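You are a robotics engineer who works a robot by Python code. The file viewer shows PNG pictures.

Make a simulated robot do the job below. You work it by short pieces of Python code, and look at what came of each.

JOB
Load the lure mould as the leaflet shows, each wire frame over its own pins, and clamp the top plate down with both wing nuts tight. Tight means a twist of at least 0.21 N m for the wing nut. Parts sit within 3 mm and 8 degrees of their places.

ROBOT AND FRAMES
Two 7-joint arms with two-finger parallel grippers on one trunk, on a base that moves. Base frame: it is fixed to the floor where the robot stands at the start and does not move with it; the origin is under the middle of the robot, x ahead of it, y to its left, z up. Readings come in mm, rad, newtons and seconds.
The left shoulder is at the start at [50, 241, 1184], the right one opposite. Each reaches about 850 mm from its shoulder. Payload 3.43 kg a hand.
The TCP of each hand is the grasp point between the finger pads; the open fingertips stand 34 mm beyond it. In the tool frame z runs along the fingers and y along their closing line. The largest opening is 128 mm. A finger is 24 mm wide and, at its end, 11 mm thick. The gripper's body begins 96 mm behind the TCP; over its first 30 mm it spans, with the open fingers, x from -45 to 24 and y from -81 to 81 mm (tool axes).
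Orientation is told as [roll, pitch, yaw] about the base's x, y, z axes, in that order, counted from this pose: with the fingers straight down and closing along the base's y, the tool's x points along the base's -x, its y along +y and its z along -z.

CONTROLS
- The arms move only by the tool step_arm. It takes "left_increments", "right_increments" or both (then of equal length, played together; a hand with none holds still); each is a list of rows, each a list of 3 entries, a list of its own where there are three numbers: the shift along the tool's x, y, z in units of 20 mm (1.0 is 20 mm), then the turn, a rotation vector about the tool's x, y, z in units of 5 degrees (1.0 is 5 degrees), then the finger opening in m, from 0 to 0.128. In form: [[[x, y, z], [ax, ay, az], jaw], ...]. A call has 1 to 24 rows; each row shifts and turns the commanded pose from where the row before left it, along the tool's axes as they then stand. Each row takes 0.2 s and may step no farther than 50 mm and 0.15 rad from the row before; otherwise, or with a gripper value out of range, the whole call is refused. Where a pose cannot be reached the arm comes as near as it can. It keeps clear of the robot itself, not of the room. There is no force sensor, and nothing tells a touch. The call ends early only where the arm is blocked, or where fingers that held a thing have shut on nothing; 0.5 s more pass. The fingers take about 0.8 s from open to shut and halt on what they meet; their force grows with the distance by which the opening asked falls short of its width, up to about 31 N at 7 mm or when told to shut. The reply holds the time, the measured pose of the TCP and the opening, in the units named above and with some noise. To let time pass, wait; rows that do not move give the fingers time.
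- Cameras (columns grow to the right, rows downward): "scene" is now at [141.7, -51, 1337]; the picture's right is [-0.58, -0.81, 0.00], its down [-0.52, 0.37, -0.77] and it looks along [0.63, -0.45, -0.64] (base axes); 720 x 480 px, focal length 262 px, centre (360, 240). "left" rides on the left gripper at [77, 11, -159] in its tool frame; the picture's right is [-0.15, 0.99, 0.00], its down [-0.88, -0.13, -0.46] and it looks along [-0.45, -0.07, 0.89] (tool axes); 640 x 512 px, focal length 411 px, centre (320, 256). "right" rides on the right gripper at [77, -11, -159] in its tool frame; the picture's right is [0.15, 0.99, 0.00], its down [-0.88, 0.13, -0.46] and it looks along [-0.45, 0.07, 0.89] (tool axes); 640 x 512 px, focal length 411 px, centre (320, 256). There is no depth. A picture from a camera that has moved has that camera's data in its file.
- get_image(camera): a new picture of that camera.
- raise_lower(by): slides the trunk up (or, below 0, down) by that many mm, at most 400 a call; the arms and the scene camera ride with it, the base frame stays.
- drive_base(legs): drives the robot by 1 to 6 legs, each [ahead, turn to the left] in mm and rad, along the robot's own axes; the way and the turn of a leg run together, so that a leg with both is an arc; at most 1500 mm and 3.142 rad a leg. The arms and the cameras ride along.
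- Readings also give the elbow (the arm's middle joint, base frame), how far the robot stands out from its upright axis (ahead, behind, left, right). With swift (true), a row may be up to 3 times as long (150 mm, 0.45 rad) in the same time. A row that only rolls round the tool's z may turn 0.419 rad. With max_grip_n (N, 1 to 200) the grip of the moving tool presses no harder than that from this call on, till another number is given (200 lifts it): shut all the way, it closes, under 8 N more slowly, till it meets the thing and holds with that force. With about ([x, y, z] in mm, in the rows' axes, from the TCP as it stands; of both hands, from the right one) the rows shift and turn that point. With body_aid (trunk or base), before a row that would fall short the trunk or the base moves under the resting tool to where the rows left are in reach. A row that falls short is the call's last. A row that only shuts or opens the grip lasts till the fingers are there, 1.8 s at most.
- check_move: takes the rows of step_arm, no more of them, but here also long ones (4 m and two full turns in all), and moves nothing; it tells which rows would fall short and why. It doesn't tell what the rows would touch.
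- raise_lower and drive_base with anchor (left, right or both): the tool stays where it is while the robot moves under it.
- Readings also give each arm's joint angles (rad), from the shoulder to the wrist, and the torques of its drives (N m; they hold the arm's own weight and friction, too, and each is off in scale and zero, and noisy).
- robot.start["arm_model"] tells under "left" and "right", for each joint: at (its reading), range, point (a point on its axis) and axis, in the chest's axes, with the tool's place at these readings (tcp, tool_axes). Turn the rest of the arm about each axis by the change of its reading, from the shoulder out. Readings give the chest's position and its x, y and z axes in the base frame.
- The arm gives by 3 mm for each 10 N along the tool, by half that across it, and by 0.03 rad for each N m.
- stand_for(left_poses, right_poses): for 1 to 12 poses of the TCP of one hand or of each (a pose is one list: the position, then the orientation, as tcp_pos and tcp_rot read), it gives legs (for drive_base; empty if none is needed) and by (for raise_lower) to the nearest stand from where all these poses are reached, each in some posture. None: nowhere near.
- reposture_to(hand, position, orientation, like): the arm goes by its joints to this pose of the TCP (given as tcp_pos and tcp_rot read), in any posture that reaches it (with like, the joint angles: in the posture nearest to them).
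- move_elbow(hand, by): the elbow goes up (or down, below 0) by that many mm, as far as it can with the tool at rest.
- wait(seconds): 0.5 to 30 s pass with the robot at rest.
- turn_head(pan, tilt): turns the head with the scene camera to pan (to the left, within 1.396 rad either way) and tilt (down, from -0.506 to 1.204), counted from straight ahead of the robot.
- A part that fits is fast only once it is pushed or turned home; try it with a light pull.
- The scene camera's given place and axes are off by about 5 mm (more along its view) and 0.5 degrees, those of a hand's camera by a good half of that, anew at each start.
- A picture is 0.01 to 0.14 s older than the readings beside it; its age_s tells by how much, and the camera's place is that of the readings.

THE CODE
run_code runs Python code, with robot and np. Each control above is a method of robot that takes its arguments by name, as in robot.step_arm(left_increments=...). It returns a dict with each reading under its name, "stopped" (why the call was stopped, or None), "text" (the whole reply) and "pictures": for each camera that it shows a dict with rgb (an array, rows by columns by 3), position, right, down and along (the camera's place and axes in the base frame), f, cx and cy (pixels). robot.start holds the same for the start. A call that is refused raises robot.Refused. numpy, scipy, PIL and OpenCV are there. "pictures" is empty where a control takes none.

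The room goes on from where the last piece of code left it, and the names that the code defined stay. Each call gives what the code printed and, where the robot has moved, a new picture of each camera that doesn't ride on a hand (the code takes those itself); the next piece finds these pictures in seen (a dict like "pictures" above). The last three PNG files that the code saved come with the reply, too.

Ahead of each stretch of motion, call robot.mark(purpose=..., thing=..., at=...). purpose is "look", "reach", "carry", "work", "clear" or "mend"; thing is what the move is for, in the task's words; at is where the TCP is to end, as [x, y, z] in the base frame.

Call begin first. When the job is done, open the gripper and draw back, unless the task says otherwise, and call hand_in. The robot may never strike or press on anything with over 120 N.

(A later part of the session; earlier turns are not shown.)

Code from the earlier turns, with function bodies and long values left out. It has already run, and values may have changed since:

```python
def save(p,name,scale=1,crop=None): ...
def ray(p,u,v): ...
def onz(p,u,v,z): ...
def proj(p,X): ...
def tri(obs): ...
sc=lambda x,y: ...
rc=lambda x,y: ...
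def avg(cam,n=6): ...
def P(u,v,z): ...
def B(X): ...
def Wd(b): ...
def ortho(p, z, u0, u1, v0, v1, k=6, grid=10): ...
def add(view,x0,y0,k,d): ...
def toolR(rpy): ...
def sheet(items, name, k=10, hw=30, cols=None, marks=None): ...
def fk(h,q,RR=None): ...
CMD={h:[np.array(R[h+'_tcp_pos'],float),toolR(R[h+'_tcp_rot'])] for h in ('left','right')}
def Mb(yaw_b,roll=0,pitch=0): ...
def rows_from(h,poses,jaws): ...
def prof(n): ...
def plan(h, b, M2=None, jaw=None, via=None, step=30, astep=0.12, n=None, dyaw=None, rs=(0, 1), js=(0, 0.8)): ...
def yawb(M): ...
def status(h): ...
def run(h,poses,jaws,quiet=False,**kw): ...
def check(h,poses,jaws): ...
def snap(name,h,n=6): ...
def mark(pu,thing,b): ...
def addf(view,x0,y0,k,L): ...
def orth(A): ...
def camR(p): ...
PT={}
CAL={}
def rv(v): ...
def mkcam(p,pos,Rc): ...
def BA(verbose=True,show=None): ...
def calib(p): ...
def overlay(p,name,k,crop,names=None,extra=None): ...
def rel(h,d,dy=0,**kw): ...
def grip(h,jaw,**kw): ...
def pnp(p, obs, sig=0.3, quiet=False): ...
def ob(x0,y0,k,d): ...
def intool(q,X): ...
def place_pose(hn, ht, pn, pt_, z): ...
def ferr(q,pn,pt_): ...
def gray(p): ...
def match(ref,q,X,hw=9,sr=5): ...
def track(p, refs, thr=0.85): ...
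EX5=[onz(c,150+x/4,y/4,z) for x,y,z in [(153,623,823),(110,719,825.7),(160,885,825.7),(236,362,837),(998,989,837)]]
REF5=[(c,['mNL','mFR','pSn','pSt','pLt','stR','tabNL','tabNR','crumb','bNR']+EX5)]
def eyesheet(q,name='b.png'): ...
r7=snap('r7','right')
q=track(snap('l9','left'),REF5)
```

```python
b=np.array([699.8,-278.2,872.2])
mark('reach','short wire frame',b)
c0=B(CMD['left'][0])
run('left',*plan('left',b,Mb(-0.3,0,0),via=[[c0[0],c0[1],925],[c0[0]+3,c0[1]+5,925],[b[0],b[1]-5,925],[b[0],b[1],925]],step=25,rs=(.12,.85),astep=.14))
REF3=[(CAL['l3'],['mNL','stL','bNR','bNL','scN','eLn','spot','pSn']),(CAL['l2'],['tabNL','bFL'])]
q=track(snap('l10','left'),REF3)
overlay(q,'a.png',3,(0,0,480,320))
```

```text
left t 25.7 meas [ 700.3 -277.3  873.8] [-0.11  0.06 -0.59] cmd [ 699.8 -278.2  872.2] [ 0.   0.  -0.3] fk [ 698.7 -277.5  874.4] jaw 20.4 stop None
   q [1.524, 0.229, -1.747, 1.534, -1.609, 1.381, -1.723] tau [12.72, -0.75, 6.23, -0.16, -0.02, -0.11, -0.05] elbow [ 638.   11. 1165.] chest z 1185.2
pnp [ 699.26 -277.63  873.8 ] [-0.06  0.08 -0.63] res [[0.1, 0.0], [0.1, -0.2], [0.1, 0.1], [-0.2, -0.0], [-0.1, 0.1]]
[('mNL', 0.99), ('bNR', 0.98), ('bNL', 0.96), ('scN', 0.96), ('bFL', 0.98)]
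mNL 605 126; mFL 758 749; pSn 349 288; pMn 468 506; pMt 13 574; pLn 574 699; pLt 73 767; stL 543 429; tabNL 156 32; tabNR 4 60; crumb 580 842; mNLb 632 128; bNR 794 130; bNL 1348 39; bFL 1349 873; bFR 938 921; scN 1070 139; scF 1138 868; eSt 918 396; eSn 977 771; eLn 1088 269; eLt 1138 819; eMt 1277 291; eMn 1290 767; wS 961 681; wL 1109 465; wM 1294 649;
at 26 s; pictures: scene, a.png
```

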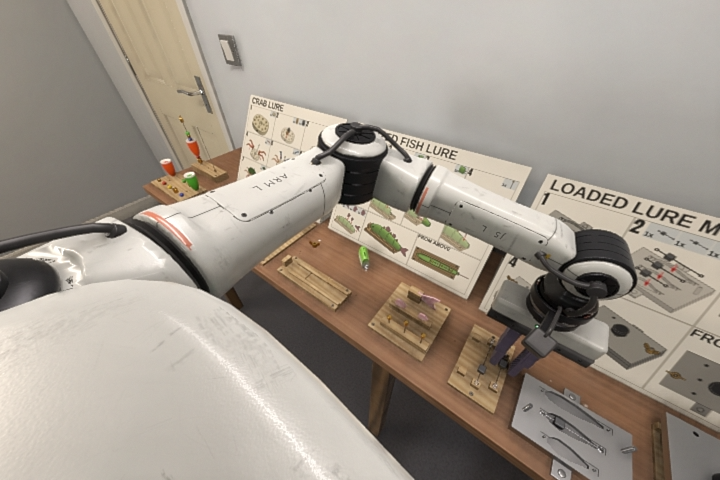

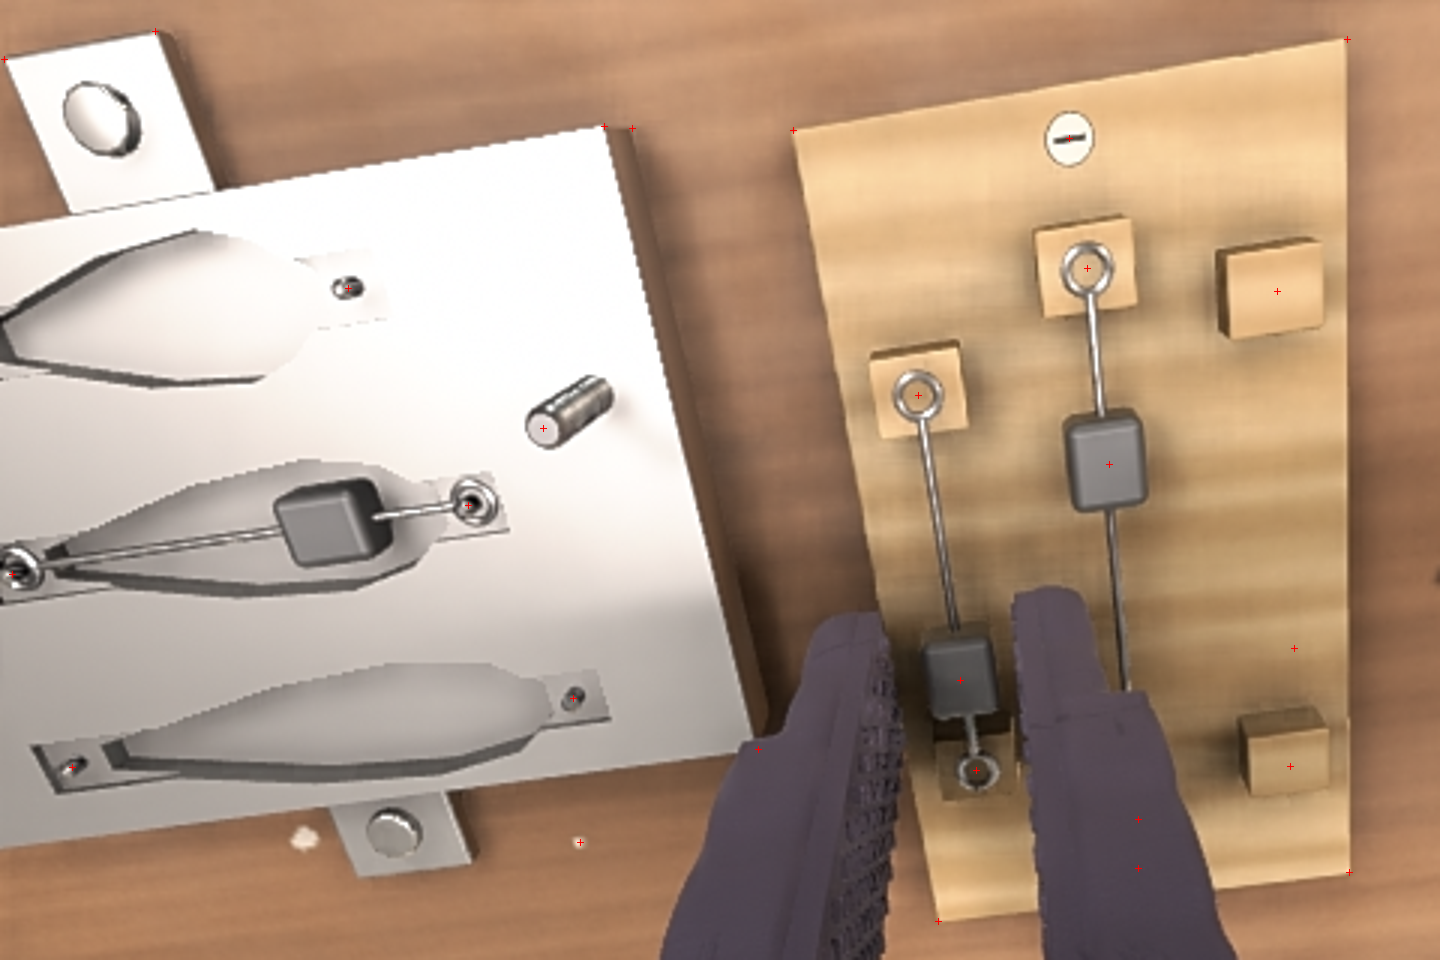

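```python
ps,js=rel('left',[.3,.2,-2.1],n=2,jaw=.016)
run('left',ps+[ps[-1]],js+[0.0],max_grip_n=14)
REF10=[(q,['mNL','stL','bNR','bNL','scN','eLn','pSn','pLn','crumb','bFL','tabNL'])]
q10=q
q=track(snap('l11','left'),REF10)
def held(ref,q,nn,nt):
    out=[]
    for n in (nn,nt):
        uv,s=match(ref,q,PT[n],hw=7,sr=6);print(n,uv,s);out.append(intool(q,onz(q,*uv,PT[n][2])))
    print(out,np.linalg.norm(out[0]-out[1]));return out
HN,HT=held(q10,q,'eSn','eSt')
def eyesheet(q,name='b.png'):
    a,b=proj(q,q['T']+q['M']@HT),proj(q,q['T']+q['M']@HN);sheet([(q,a,[a]),(q,b,[b])],name,k=12,hw=24)
eyesheet(q)
```

```text
left t 26.8 meas [ 701.  -275.9  870.3] [-0.11  0.06 -0.59] cmd [ 700.1 -278.   870.1] [ 0.   0.  -0.3] fk [ 700.  -276.5  870.7] jaw 11.4 stop None
   q [1.518, 0.23, -1.751, 1.529, -1.614, 1.375, -1.726] tau [13.11, -0.84, 6.63, 0.41, -0.03, -0.03, 0.0] elbow [ 638.   11. 1166.] chest z 1185.2
pnp [ 700.32 -276.9   870.04] [-0.1   0.03 -0.6 ] res [[-0.2, -0.0], [-0.0, -0.0], [-0.0, 0.1], [-0.0, 0.1], [-0.0, 0.1], [0.1, -0.1], [-0.0, -0.1], [-0.0, -0.1], [0.2, 0.1]]
[('mNL', 0.99), ('stL', 0.98), ('bNR', 0.99), ('scN', 0.96), ('eLn', 0.89), ('pSn', 0.97), ('pLn', 0.92), ('crumb', 0.99), ('bFL', 1.0)]
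eSn [324.503 257.996] 0.7282488942146301
eSt [304.342 130.997] 0.8907949328422546
[array([-19.18 ,   0.105,  29.687]), array([44.926, -0.032, 29.708])] 64.105666100774
0 x0,y0 (whole sheet) 280 107 k 12
1 x0,y0 (whole sheet) 253 234 k 12
at 27 s; pictures: scene, b.png
```

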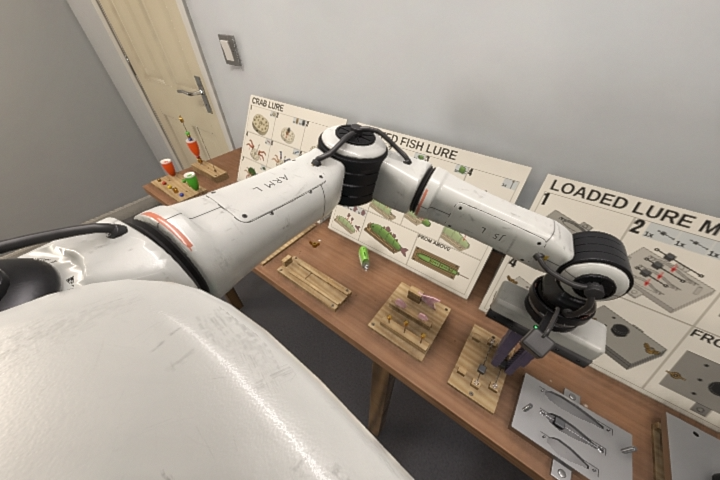

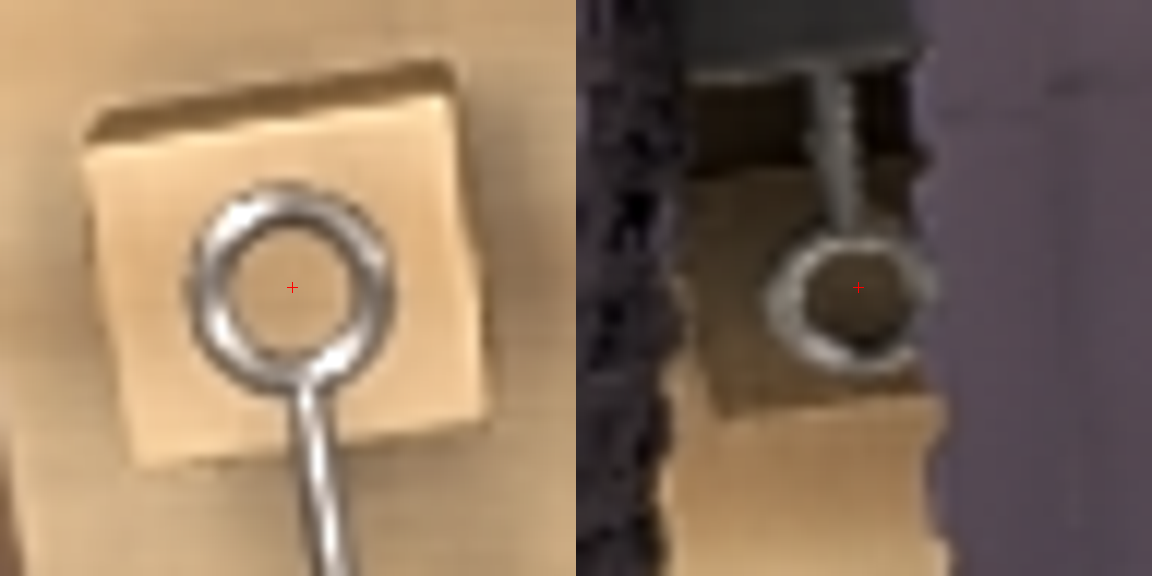

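```python
HN=intool(q,onz(q,253+858/12,234+297/12,840.35));HT=intool(q,onz(q,280+291/12,107+290/12,840.35));print(HN,HT)
T,M=place_pose(HN,HT,PT['pSn'],PT['pSt'],843.)
b=B(T)+[-.7,-.6,0];M=rv([0,0,np.radians(.3)])@M;print(b,yawb(M))
mark('carry','short wire frame',b-[0,0,3])
c0=B(CMD['left'][0])
run('left',*plan('left',b,M,via=[[c0[0],c0[1],928],[c0[0]-3,c0[1]-5,928],[b[0],b[1]+5,925],[b[0],b[1],925]],step=25,rs=(.12,.85),astep=.14))
REF5=[(CAL['l5'],['mNL','mFR','pLt','stR','tabNL','tabNR','crumb','bNR']+EX5[:4])]
q=track(snap('l12','left'),REF5);ferr(q,'pSn','pSt');eyesheet(q)
overlay(q,'a.png',3,(70,0,470,350))
```

```text
[-19.61    0.044  29.683] [44.858 -0.085 29.715]
[ 627.053 -377.692  872.693] [-0.     0.028 89.747]
left t 31.2 meas [ 627.6 -377.   873.5] [-0.29  0.   89.59] cmd [ 627.1 -377.7  872.7] [-0.    0.03 89.75] fk [ 627.8 -376.3  874.4] jaw 10.9 stop None
   q [1.545, -0.075, -1.773, 1.454, -1.578, 1.37, 0.073] tau [12.27, -0.37, 6.15, 0.01, -0.08, -0.16, 0.0] elbow [ 627.  -82. 1169.] chest z 1182.6
pnp [ 627.14 -376.58  873.11] [-0.28 -0.05 89.57] res [[0.2, -0.1], [0.0, 0.0], [-0.1, 0.1], [0.0, 0.0], [-0.2, 0.2], [0.1, 0.0], [0.0, 0.0], [-0.1, -0.2]]
[('mFR', 0.99), ('tabNL', 0.99), ('tabNR', 0.99), ('crumb', 0.98), ('*', 0.97), ('*', 0.99), ('*', 0.99), ('*', 0.92)]
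nose [ 627.39 -356.94  843.45] need [ 0.51 -0.7  -6.22] tail [ 627.04 -421.41  843.35] need [ 0.37 -0.41 -6.16]
0 x0,y0 (whole sheet) 280 107 k 12
1 x0,y0 (whole sheet) 252 235 k 12
mNL 870 947; mFL 371 1004; mFR 72 157; pSn 760 757; pSt 702 384; pMn 579 814; pMt 472 370; pLn 400 870; pLt 235 356; stL 670 1004; stR 254 216; tabNL 953 598; tabNR 943 465; crumb 219 786; mNLb 863 906; bNR 859 1027; mNR 761 42; mNRb 759 52;
at 31 s; pictures: scene, b.png, a.png
```

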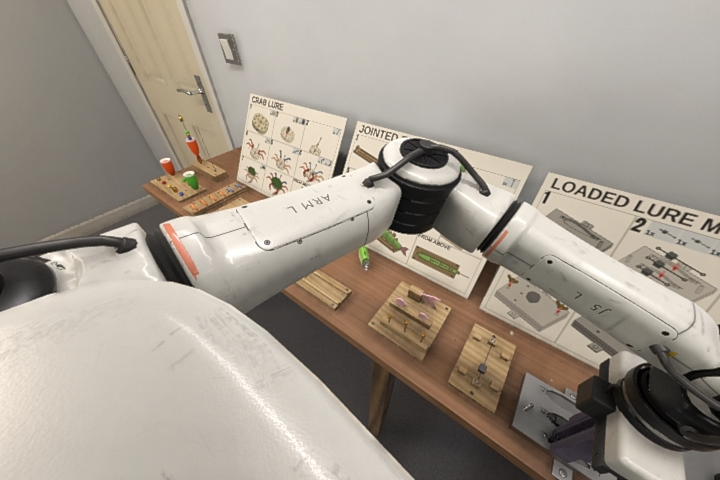

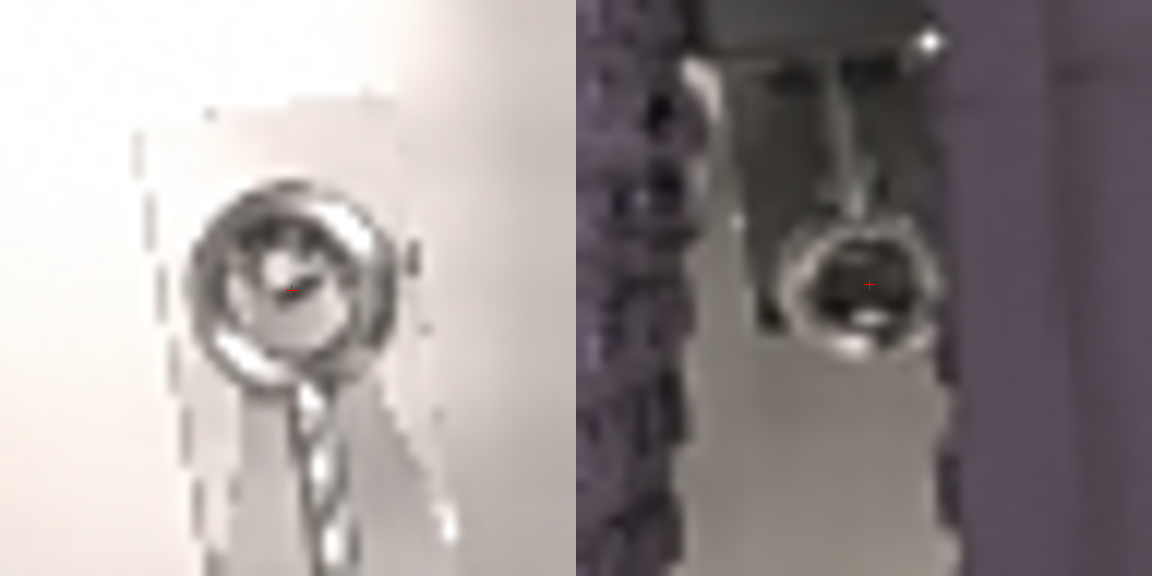

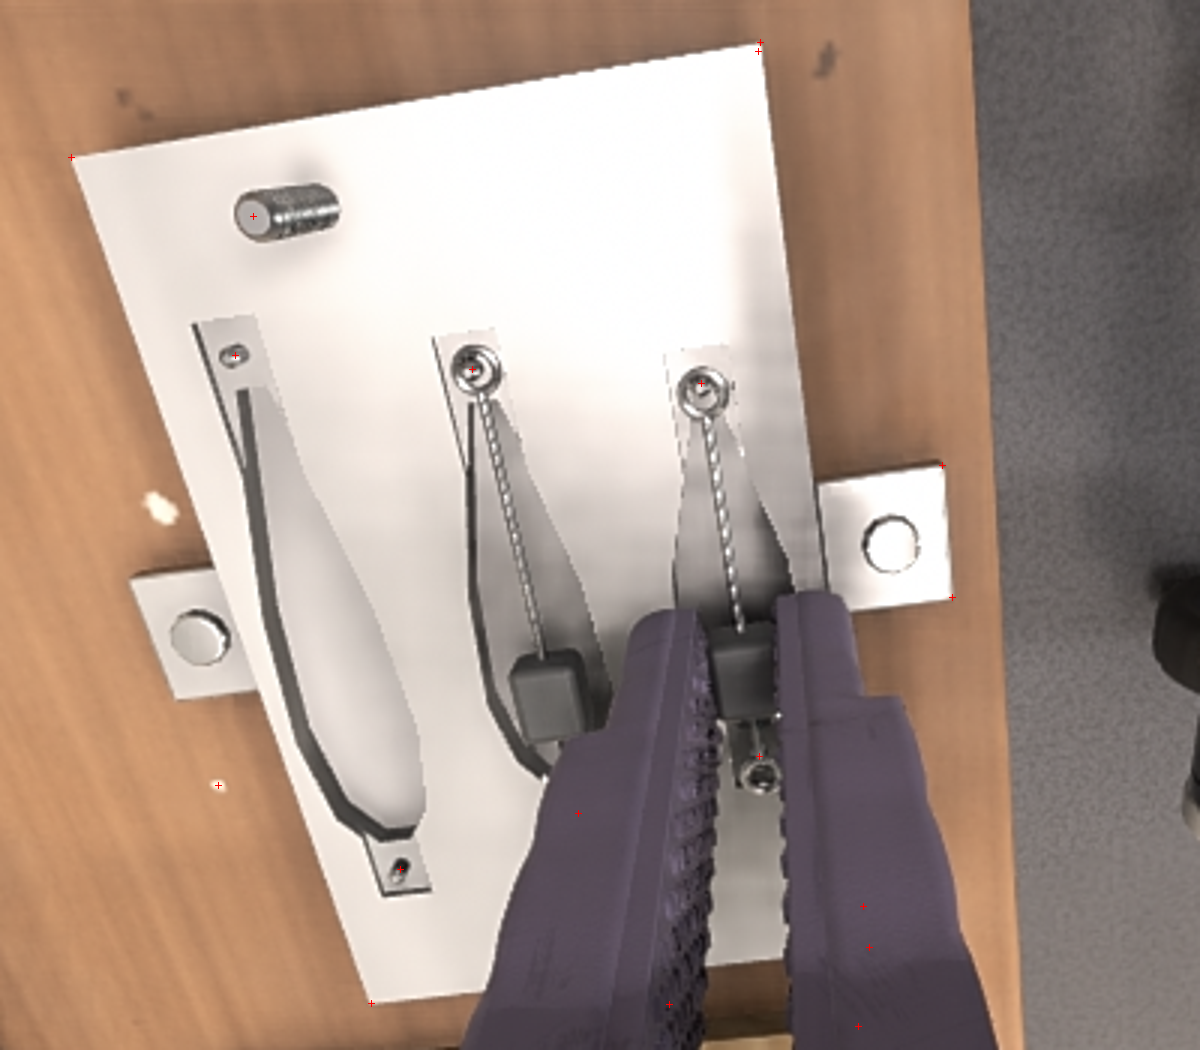

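```python
q12=q
REF12=[(q12,['mFL','mFR','mNR','pLt','pLn','stR','tabNL','tabNR','crumb']+EX5[:4])]
run('left',*rel('left',[.4,-.6,-3.3],n=2))
q=track(snap('l13','left'),REF12);ferr(q,'pSn','pSt');eyesheet(q)
```

```text
left t 31.9 meas [ 627.7 -378.4  869. ] [-0.17  0.   89.59] cmd [ 627.5 -378.3  869.4] [-0.    0.03 89.75] fk [ 628.6 -376.8  870.8] jaw 10.9 stop None
   q [1.538, -0.077, -1.777, 1.447, -1.583, 1.365, 0.07] tau [11.59, -0.54, 6.05, -0.16, -0.11, -0.17, -0.05] elbow [ 631.  -82. 1171.] chest z 1182.6
pnp [ 627.52 -377.12  870.  ] [-0.23  0.01 89.57] res [[-0.0, 0.0], [-0.0, -0.1], [-0.0, 0.1], [-0.0, -0.0], [-0.0, 0.0], [0.1, -0.0], [-0.1, -0.0], [0.1, -0.0], [-0.1, 0.0], [0.1, 0.0], [-0.0, 0.0], [-0.0, 0.0], [-0.0, 0.1]]
[('mFL', 1.0), ('mFR', 0.99), ('mNR', 1.0), ('pLt', 0.95), ('pLn', 0.97), ('stR', 0.97), ('tabNL', 1.0), ('tabNR', 0.99), ('crumb', 1.0), ('*', 1.0), ('*', 1.0), ('*', 0.99), ('*', 0.99)]
nose [ 627.74 -357.51  840.31] need [ 0.15 -0.13 -3.09] tail [ 627.39 -421.98  840.29] need [ 0.02  0.16 -3.1 ]
0 x0,y0 (whole sheet) 280 107 k 12
1 x0,y0 (whole sheet) 252 235 k 12
at 32 s; pictures: scene, b.png
```

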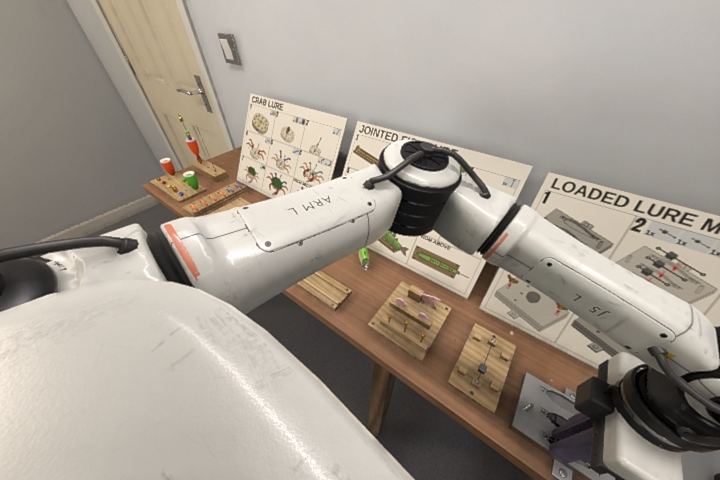

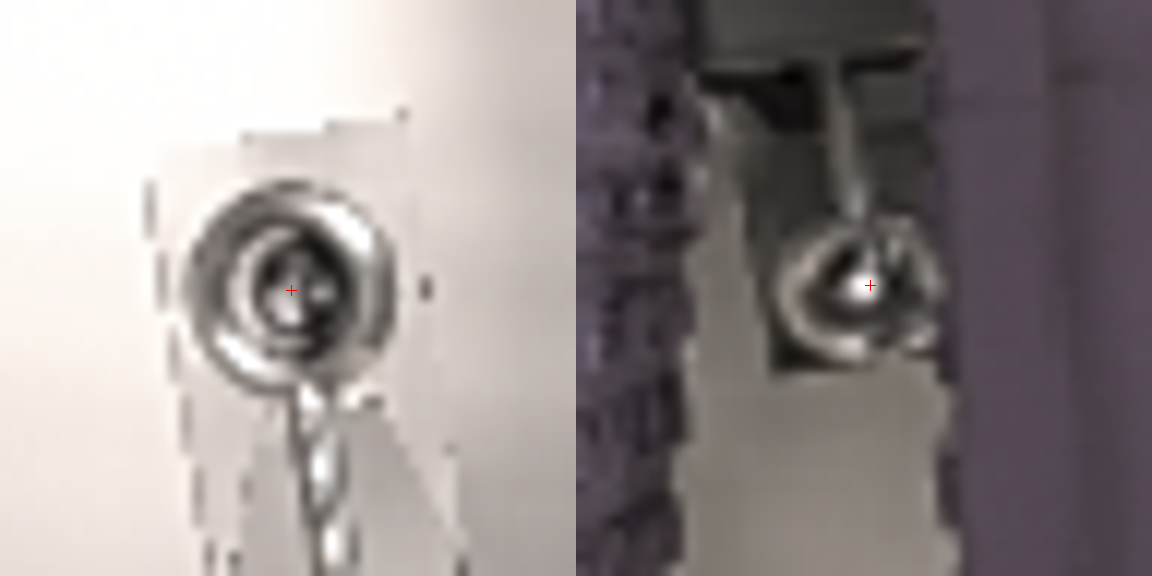

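```python
def ferr(q,pn,pt_):
    a=B(q['T']+q['M']@HN);b=B(q['T']+q['M']@HT);ea,eb=B(PT[pn])-a,B(PT[pt_])-b
    print('nose',a.round(2),'need',ea.round(2),'tail',b.round(2),'need',eb.round(2));return ea,eb
run('left',*rel('left',[0,0,-.8],n=1))
q=track(snap('l14','left'),REF12);ea,eb=ferr(q,'pSn','pSt')
if max(np.linalg.norm(ea[:2]),np.linalg.norm(eb[:2]))<.7:
    mark('clear','short wire frame',[628,-377,910])
    grip('left',0.019)
    q=track(snap('l15','left'),REF12)
eyesheet(q);save(q,'a.png',5,(180,80,400,310))
```

```text
left t 32.2 meas [ 627.6 -378.5  869. ] [-0.29  0.11 89.59] cmd [ 627.5 -378.3  868.6] [-0.    0.03 89.75] fk [ 628.6 -376.5  870.6] jaw 10.9 stop None
   q [1.538, -0.077, -1.778, 1.447, -1.583, 1.365, 0.07] tau [10.74, -0.81, 5.7, -0.08, -0.17, -0.38, -0.06] elbow [ 631.  -82. 1171.] chest z 1182.6
pnp [ 627.52 -377.14  869.37] [-0.28  0.05 89.55] res [[-0.0, 0.0], [0.1, -0.1], [-0.1, 0.1], [-0.0, 0.0], [-0.0, 0.0], [-0.0, -0.1], [-0.1, 0.1], [0.1, -0.0], [-0.1, 0.0], [0.1, 0.0], [-0.0, 0.0], [0.1, 0.0], [-0.0, 0.0]]
[('mFL', 1.0), ('mFR', 1.0), ('mNR', 1.0), ('pLt', 0.94), ('pLn', 0.96), ('stR', 0.98), ('tabNL', 1.0), ('tabNR', 1.0), ('crumb', 1.0), ('*', 1.0), ('*', 0.99), ('*', 0.99), ('*', 0.99)]
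nose [ 627.77 -357.56  839.67] need [ 0.12 -0.08 -2.45] tail [ 627.4  -422.02  839.7 ] need [ 0.01  0.21 -2.51]
left t 33.0 meas [ 628.  -378.4  869. ] [-0.29  0.11 89.59] cmd [ 627.5 -378.3  868.6] [-0.    0.03 89.75] fk [ 628.5 -376.7  870.9] jaw 19.1 stop None
   q [1.538, -0.077, -1.777, 1.447, -1.583, 1.365, 0.07] tau [11.29, -1.34, 5.62, 0.21, 0.07, -0.13, 0.01] elbow [ 631.  -82. 1171.] chest z 1182.6
pnp [ 627.91 -377.21  869.3 ] [-0.29  0.07 89.57] res [[0.0, 0.1], [0.1, -0.1], [-0.0, 0.1], [-0.0, 0.0], [0.0, -0.0], [-0.0, -0.1], [-0.0, 0.1], [-0.0, -0.0], [0.0, -0.0], [-0.0, 0.0], [-0.0, 0.0], [0.0, 0.0], [-0.0, 0.0]]
[('mFL', 1.0), ('mFR', 1.0), ('mNR', 1.0), ('pLt', 0.97), ('pLn', 0.97), ('stR', 0.98), ('tabNL', 1.0), ('tabNR', 0.99), ('crumb', 1.0), ('*', 1.0), ('*', 1.0), ('*', 1.0), ('*', 0.99)]
0 x0,y0 (whole sheet) 280 107 k 12
1 x0,y0 (whole sheet) 253 235 k 12
at 33 s; pictures: scene, b.png, a.png
```

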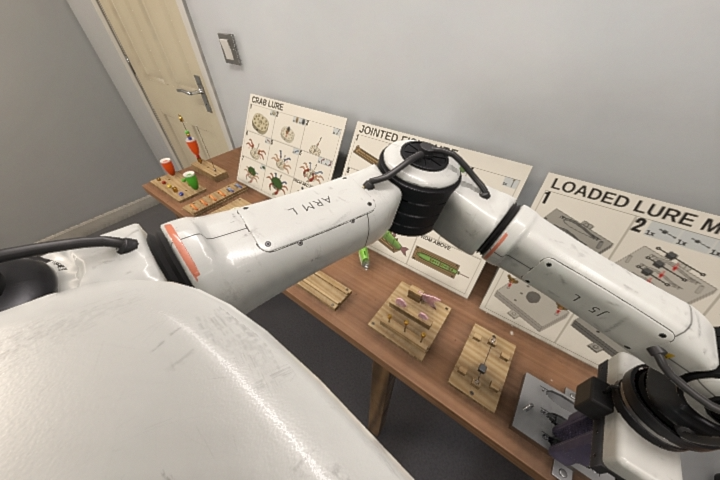

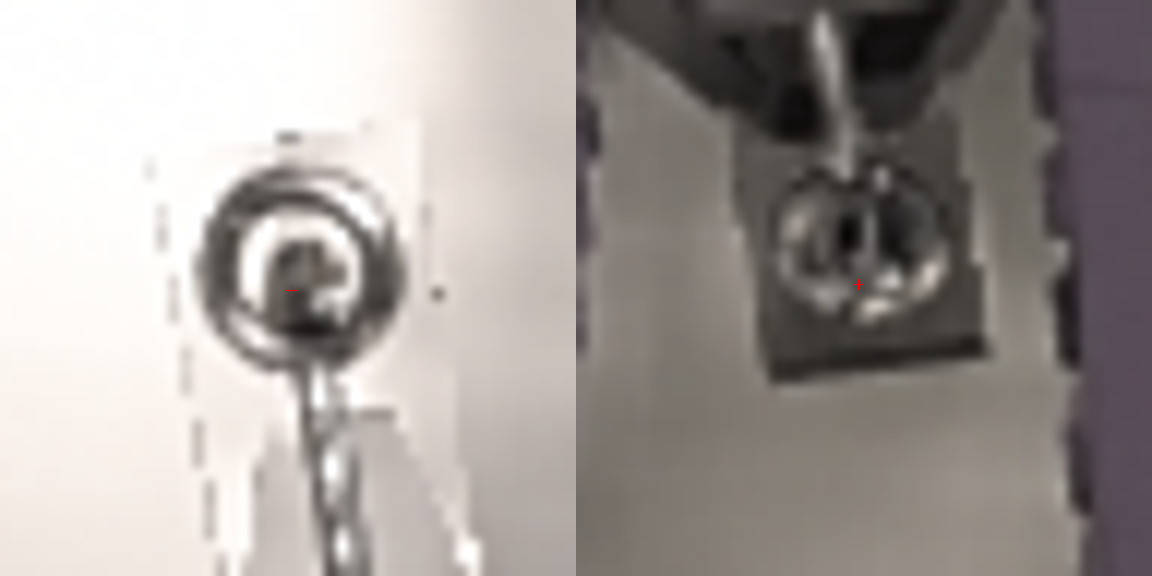

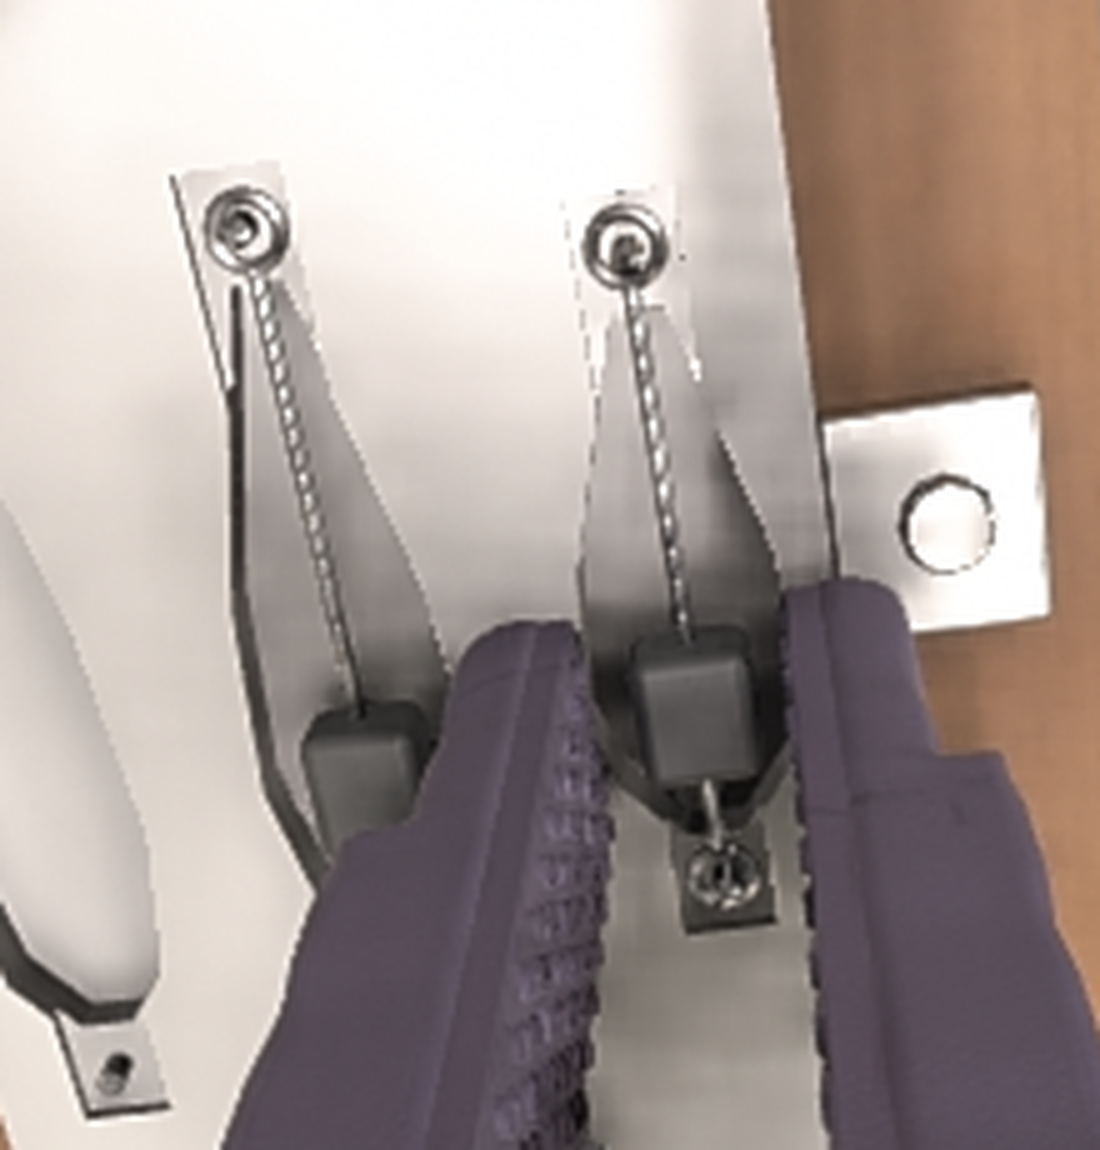

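```python
b=np.array([669.2,-250.6,871.8])
mark('reach','long wire frame',b)
c0=B(CMD['left'][0])
pl=plan('left',b,Mb(179.75,0,0),via=[[c0[0],c0[1],928],[c0[0]+2,c0[1]+5,928],[b[0],b[1]-5,925],[b[0],b[1],925]],step=25,rs=(.12,.85),astep=.14,jaw=.02)
check('left',*pl)
run('left',*pl)
q=track(snap('l16','left'),[(q10,['bFL','bFR','bNR','bNL','mNL','pLn','crumb']),(CAL['l2'],['scF','spot','mFL','eLt'])],thr=.8)
overlay(q,'a.png',3,(150,0,640,360))
```

```text
every row is in reach
left t 37.3 meas [ 669.1 -248.1  874.3] [  0.11   0.06 179.49] cmd [ 669.2 -250.6  871.8] [  0.     0.   179.75] fk [ 668.8 -248.3  872.3] jaw 19.2 stop None
   q [1.593, 0.325, -1.824, 1.735, -1.592, 1.325, 1.52] tau [12.19, -0.54, 6.27, 0.33, -0.15, -0.16, 0.02] elbow [ 635.   44. 1181.] chest z 1180.2
pnp [ 669.81 -248.55  872.57] [  0.03   0.18 179.57] res [[-0.0, -0.2], [-0.2, -0.3], [-0.0, 0.2], [-0.0, 0.8], [0.3, -0.2]]
[('bFL', 0.98), ('mNL', 0.96), ('crumb', 0.99), ('spot', 0.91), ('mFL', 0.97)]
mNL 903 892; mFL 904 341; pSn 1151 792; pMn 1126 617; pLn 1098 408; stL 1027 782; tabNL 1212 914; tabNR 1334 900; crumb 1167 129; mNLb 881 850; bNR 759 867; bNL 347 915; bFL 155 112; bFR 709 21; scN 548 861; scF 437 120; eSt 684 721; eSn 650 326; eLn 537 812; eLt 452 254; eMt 379 796; eMn 278 330; wS 665 464; wL 514 681; wM 308 500; spot 147 493;
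at 37 s; pictures: scene, a.png
```

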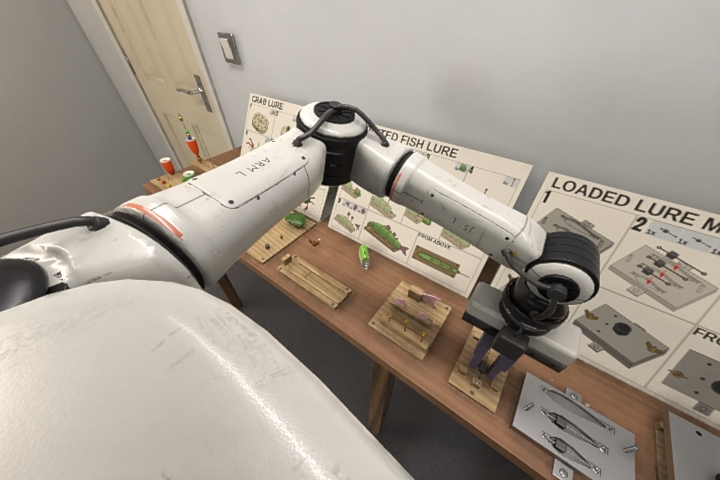

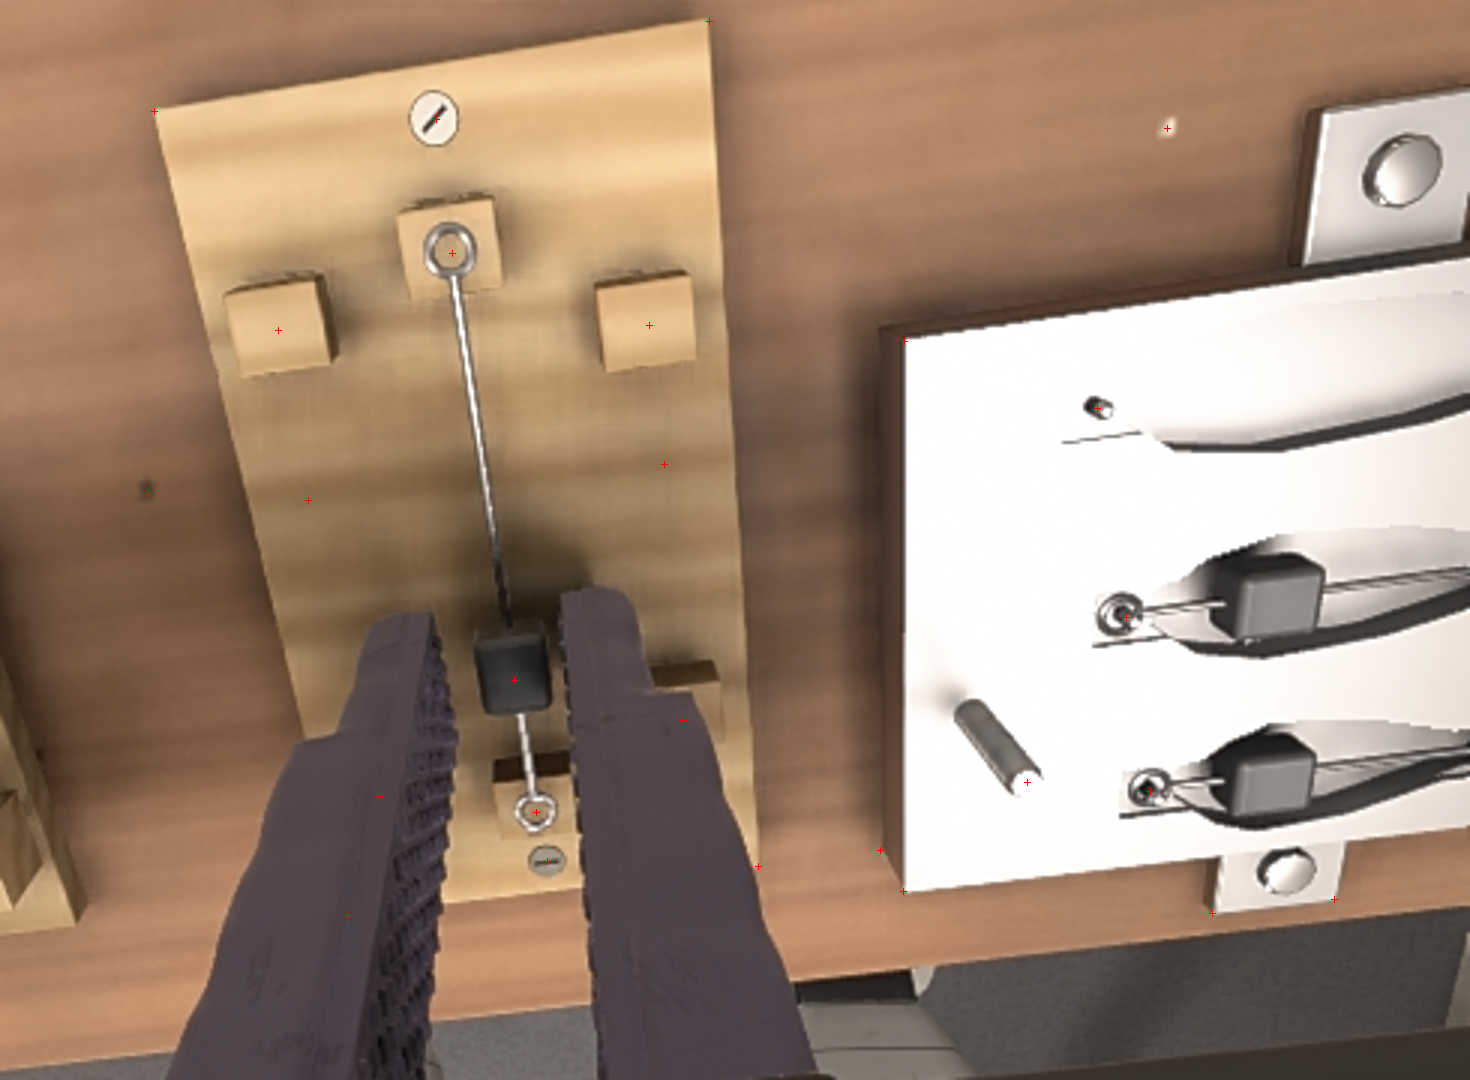

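```python
add('l16',150,0,3,dict(bFL=(153,110),bFR=(709,18),scF=(434,118),eLt=(449.5,250),eLn=(535,812),scN=(547,860),mNL=(904,892),mFL=(904,339),pLn=(1098,408),stL=(1025,782),crumb=(1168,127),spot=(146,490),tabNL=(1213,914),tabNR=(1335,900),bNR=(759,867)))
add('l12',70,0,3,dict(mFL=(371,1003),mFR=(71,158),mNR=(761,43),pLn=(400,870),pLt=(234,355),stR=(254,216),tabNL=(953,598),tabNR=(943,465),crumb=(219,786)))
add('l10',0,0,3,dict(mNL=(605,126),pSn=(348,288),pLn=(574,698),pLt=(74,766),stL=(543,430),tabNL=(156,31),tabNR=(4,59),crumb=(580,841),bNR=(794,131),bNL=(1348,39),bFL=(1350,873),bFR=(938,921),scN=(1069.5,139),eSt=(918,395.5),eSn=(977,771),eLn=(1088,269)))
BA()
q16=CAL['l16'];q16['calibd']=1
ps,js=rel('left',[-.3,-.8,-.3],n=1,jaw=.016)
run('left',ps+[ps[-1]],js+[0.0],max_grip_n=14)
q=track(snap('l17','left'),[(q16,['bFL','bFR','scF','mNL','mFL','pLn','stL','crumb','spot','tabNL','tabNR'])])
HN,HT=held(q16,q,'eLn','eLt');eyesheet(q)
```

```text
cost 215.77864841475622 363
{'left': array([ 1.003, -1.317,  0.904, -1.193, -1.608, -6.458]), 'right': array([-0.543, -0.511,  0.64 ,  0.1  ,  4.389,  1.395]), 'scene': array([-3.187, -0.5  ,  5.722,  7.492, -8.415,  2.889])} fg [11.574  0.881 31.077 -0.023] sd [0.204 0.715 1.315 1.001 0.924 1.031 0.349 0.781 1.33  1.767 1.391 1.207] [0.073 0.102 1.459 0.276]
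l5 [ 662.47 -374.08  874.26] [-0.14  0.3  89.33]
l10 [ 699.42 -277.5   874.03] [-0.09  0.08 -0.58]
l12 [ 627.2  -376.39  873.23] [-0.28 -0.03 89.61]
l16 [ 669.46 -248.54  872.49] [  0.07   0.18 179.58]
mNL [ 613.16 -314.14  837.44] 
mFL [ 711.53 -314.9   837.42] 
mFR [ 710.4  -465.43  837.46] 
pSn [ 627.98 -357.63  837.6 ] 
pSt [ 627.52 -421.78  837.56] 
pMn [ 662.02 -350.93  837.57] 
pMt [ 661.6  -428.95  837.58] 
pLn [ 697.11 -344.06  837.55] 
pLt [ 696.6  -436.23  837.51] 
stL [ 648.22 -325.88  863.25] {'l1': array([-0. ,  0.9])}
stR [ 677.5  -454.27  863.25] 
tabNL [ 591.04 -377.68  826.07] 
tabNR [ 590.94 -401.04  826.1 ] 
crumb [ 733.48 -358.57  821.64] 
mNLb [ 613.36 -314.    822.42] 
bNR [ 617.56 -289.06  829.65] 
bNL [ 618.3  -209.12  829.64] 
bFL [ 758.03 -210.39  829.64] 
bFR [ 757.31 -290.38  829.63] 
scN [ 624.78 -249.41  829.58] 
scF [ 750.97 -250.35  829.6 ] 
eSt [ 655.5  -276.67  840.63] 
eSn [ 719.86 -277.21  840.62] 
eLn [ 641.66 -249.45  840.64] 
eLt [ 733.93 -250.18  840.6 ] 
eMt [ 648.87 -222.6   840.61] 
eMn [ 727.26 -223.21  840.63] 
wS [ 700.55 -277.1   845.45] 
wL [ 669.06 -249.55  845.45] 
wM [ 703.11 -222.96  845.45] 
spot [ 703.22 -191.47  822.37] 
mNR [ 612.05 -464.7   837.44] 
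mNRb [ 612.56 -464.26  822.39] 
left t 38.3 meas [ 669.  -250.   872.8] [  0.11   0.17 179.49] cmd [ 668.9 -251.4  871.5] [  0.     0.   179.75] fk [ 669.2 -249.9  871.9] jaw 11.6 stop None
   q [1.592, 0.321, -1.824, 1.731, -1.593, 1.323, 1.522] tau [12.62, -0.21, 6.15, -0.21, -0.18, -0.16, -0.1] elbow [ 636.   38. 1180.] chest z 1180.2
pnp [ 669.71 -249.66  871.23] [  0.07   0.18 179.61] res [[0.0, 0.0], [-0.1, 0.1], [0.1, 0.0], [0.3, -0.1], [-0.1, 0.0], [-0.1, 0.0], [-0.1, -0.0], [-0.0, 0.1], [-0.0, -0.1], [0.0, 0.0]]
[('bFL', 1.0), ('scF', 0.97), ('mNL', 0.99), ('mFL', 0.99), ('pLn', 0.97), ('stL', 0.99), ('crumb', 1.0), ('spot', 0.99), ('tabNL', 1.0), ('tabNR', 1.0)]
eLn [326.247 271.916] 0.6040515303611755
eLt [297.152  84.134] 0.9456049203872681
[array([-27.834,  -0.142,  30.501]), array([64.381, -0.024, 30.838])] 92.2157121116731
0 x0,y0 (whole sheet) 273 60 k 12
1 x0,y0 (whole sheet) 254 248 k 12
at 38 s; pictures: scene, b.png
```

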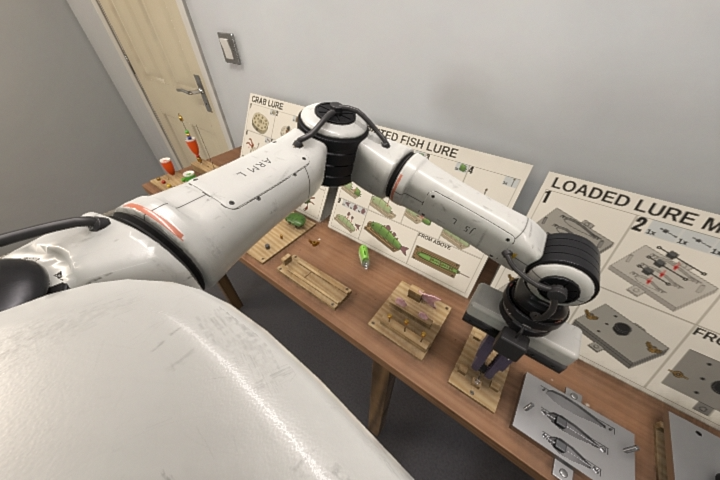

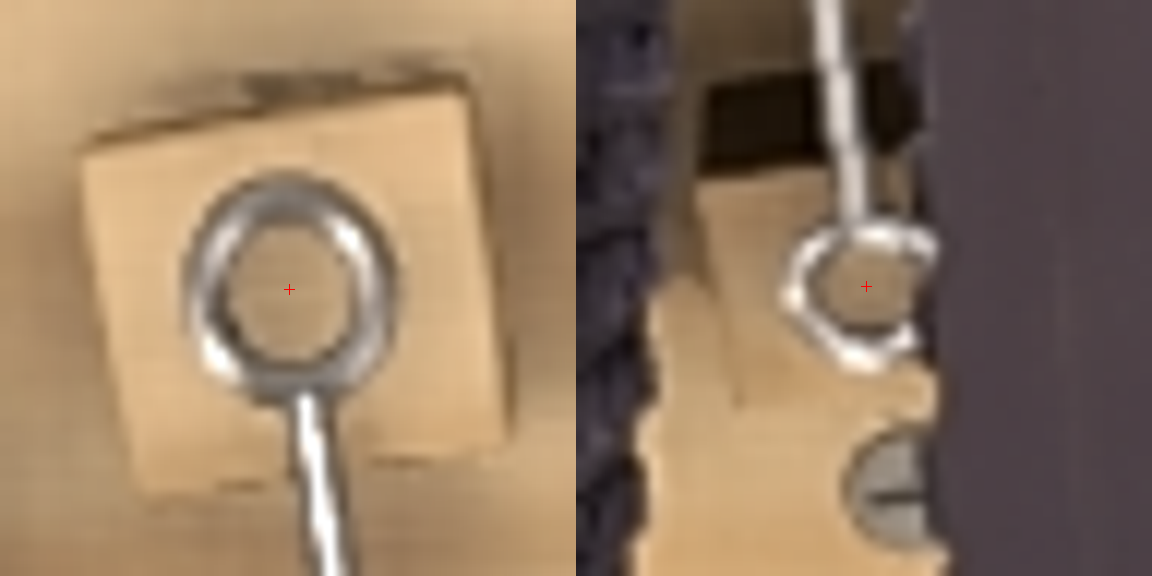

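```python
T,M=place_pose(HN,HT,PT['pLn'],PT['pLt'],842.8)
b=B(T)+[-.4,-1.0,0];M=rv([0,0,np.radians(.2)])@M;print(b,yawb(M))
mark('carry','long wire frame',b-[0,0,4])
c0=B(CMD['left'][0])
run('left',*plan('left',b,M,via=[[c0[0],c0[1],928],[c0[0]+2,c0[1]-5,928],[b[0],b[1]+5,925],[b[0],b[1],925]],step=25,rs=(.12,.85),astep=.14))
c=CAL['l5']
EX5=[onz(c,150+x/4,y/4,z) for x,y,z in [(153,623,823),(110,719,826.1),(160,885,826.1)]]
REF5=[(CAL['l5'],['mNL','mFR','stR','tabNL','tabNR','bNR']+EX5[:2]),(CAL['l12'],['mNR'])]
q=track(snap('l18','left'),REF5);ferr(q,'pLn','pLt');eyesheet(q)
overlay(q,'a.png',3,(170,0,570,350))
```

```text
[ 696.447 -372.758  873.403] [ 0.     0.209 89.955]
left t 42.8 meas [ 695.3 -372.7  873.9] [-0.4   0.29 89.65] cmd [ 696.4 -372.8  873.4] [ 0.    0.21 89.95] fk [ 695.8 -371.1  873.2] jaw 11.0 stop None
   q [1.525, -0.073, -1.749, 1.222, -1.56, 1.386, -0.159] tau [13.47, -0.13, 5.88, -0.69, 0.03, 0.0, -0.06] elbow [ 628.  -83. 1163.] chest z 1180.2
pnp [ 695.72 -371.62  872.81] [-0.43  0.19 89.69] res [[0.0, 0.2], [-0.4, 0.0], [-0.1, 0.0], [0.5, 0.1], [0.3, -0.2], [-0.2, -0.1]]
[('mNL', 0.98), ('tabNL', 0.99), ('tabNR', 0.98), ('bNR', 0.98), ('*', 1.0), ('*', 0.99)]
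nose [ 696.25 -343.89  842.22] need [ 0.86 -0.17 -4.66] tail [ 695.63 -436.1   842.19] need [ 0.96 -0.13 -4.68]
0 x0,y0 (whole sheet) 273 60 k 12
1 x0,y0 (whole sheet) 254 248 k 12
mNL 938 887; mFL 411 945; mFR 239 35; pSn 857 683; pSt 860 281; pMn 658 743; pMt 622 265; pLn 464 803; pLt 377 250; stL 775 938; stR 495 79; tabNL 1061 518; tabNR 1072 375; crumb 260 719; mNLb 911 846; bNR 898 974; bFR 214 1045;
at 43 s; pictures: scene, b.png, a.png
```

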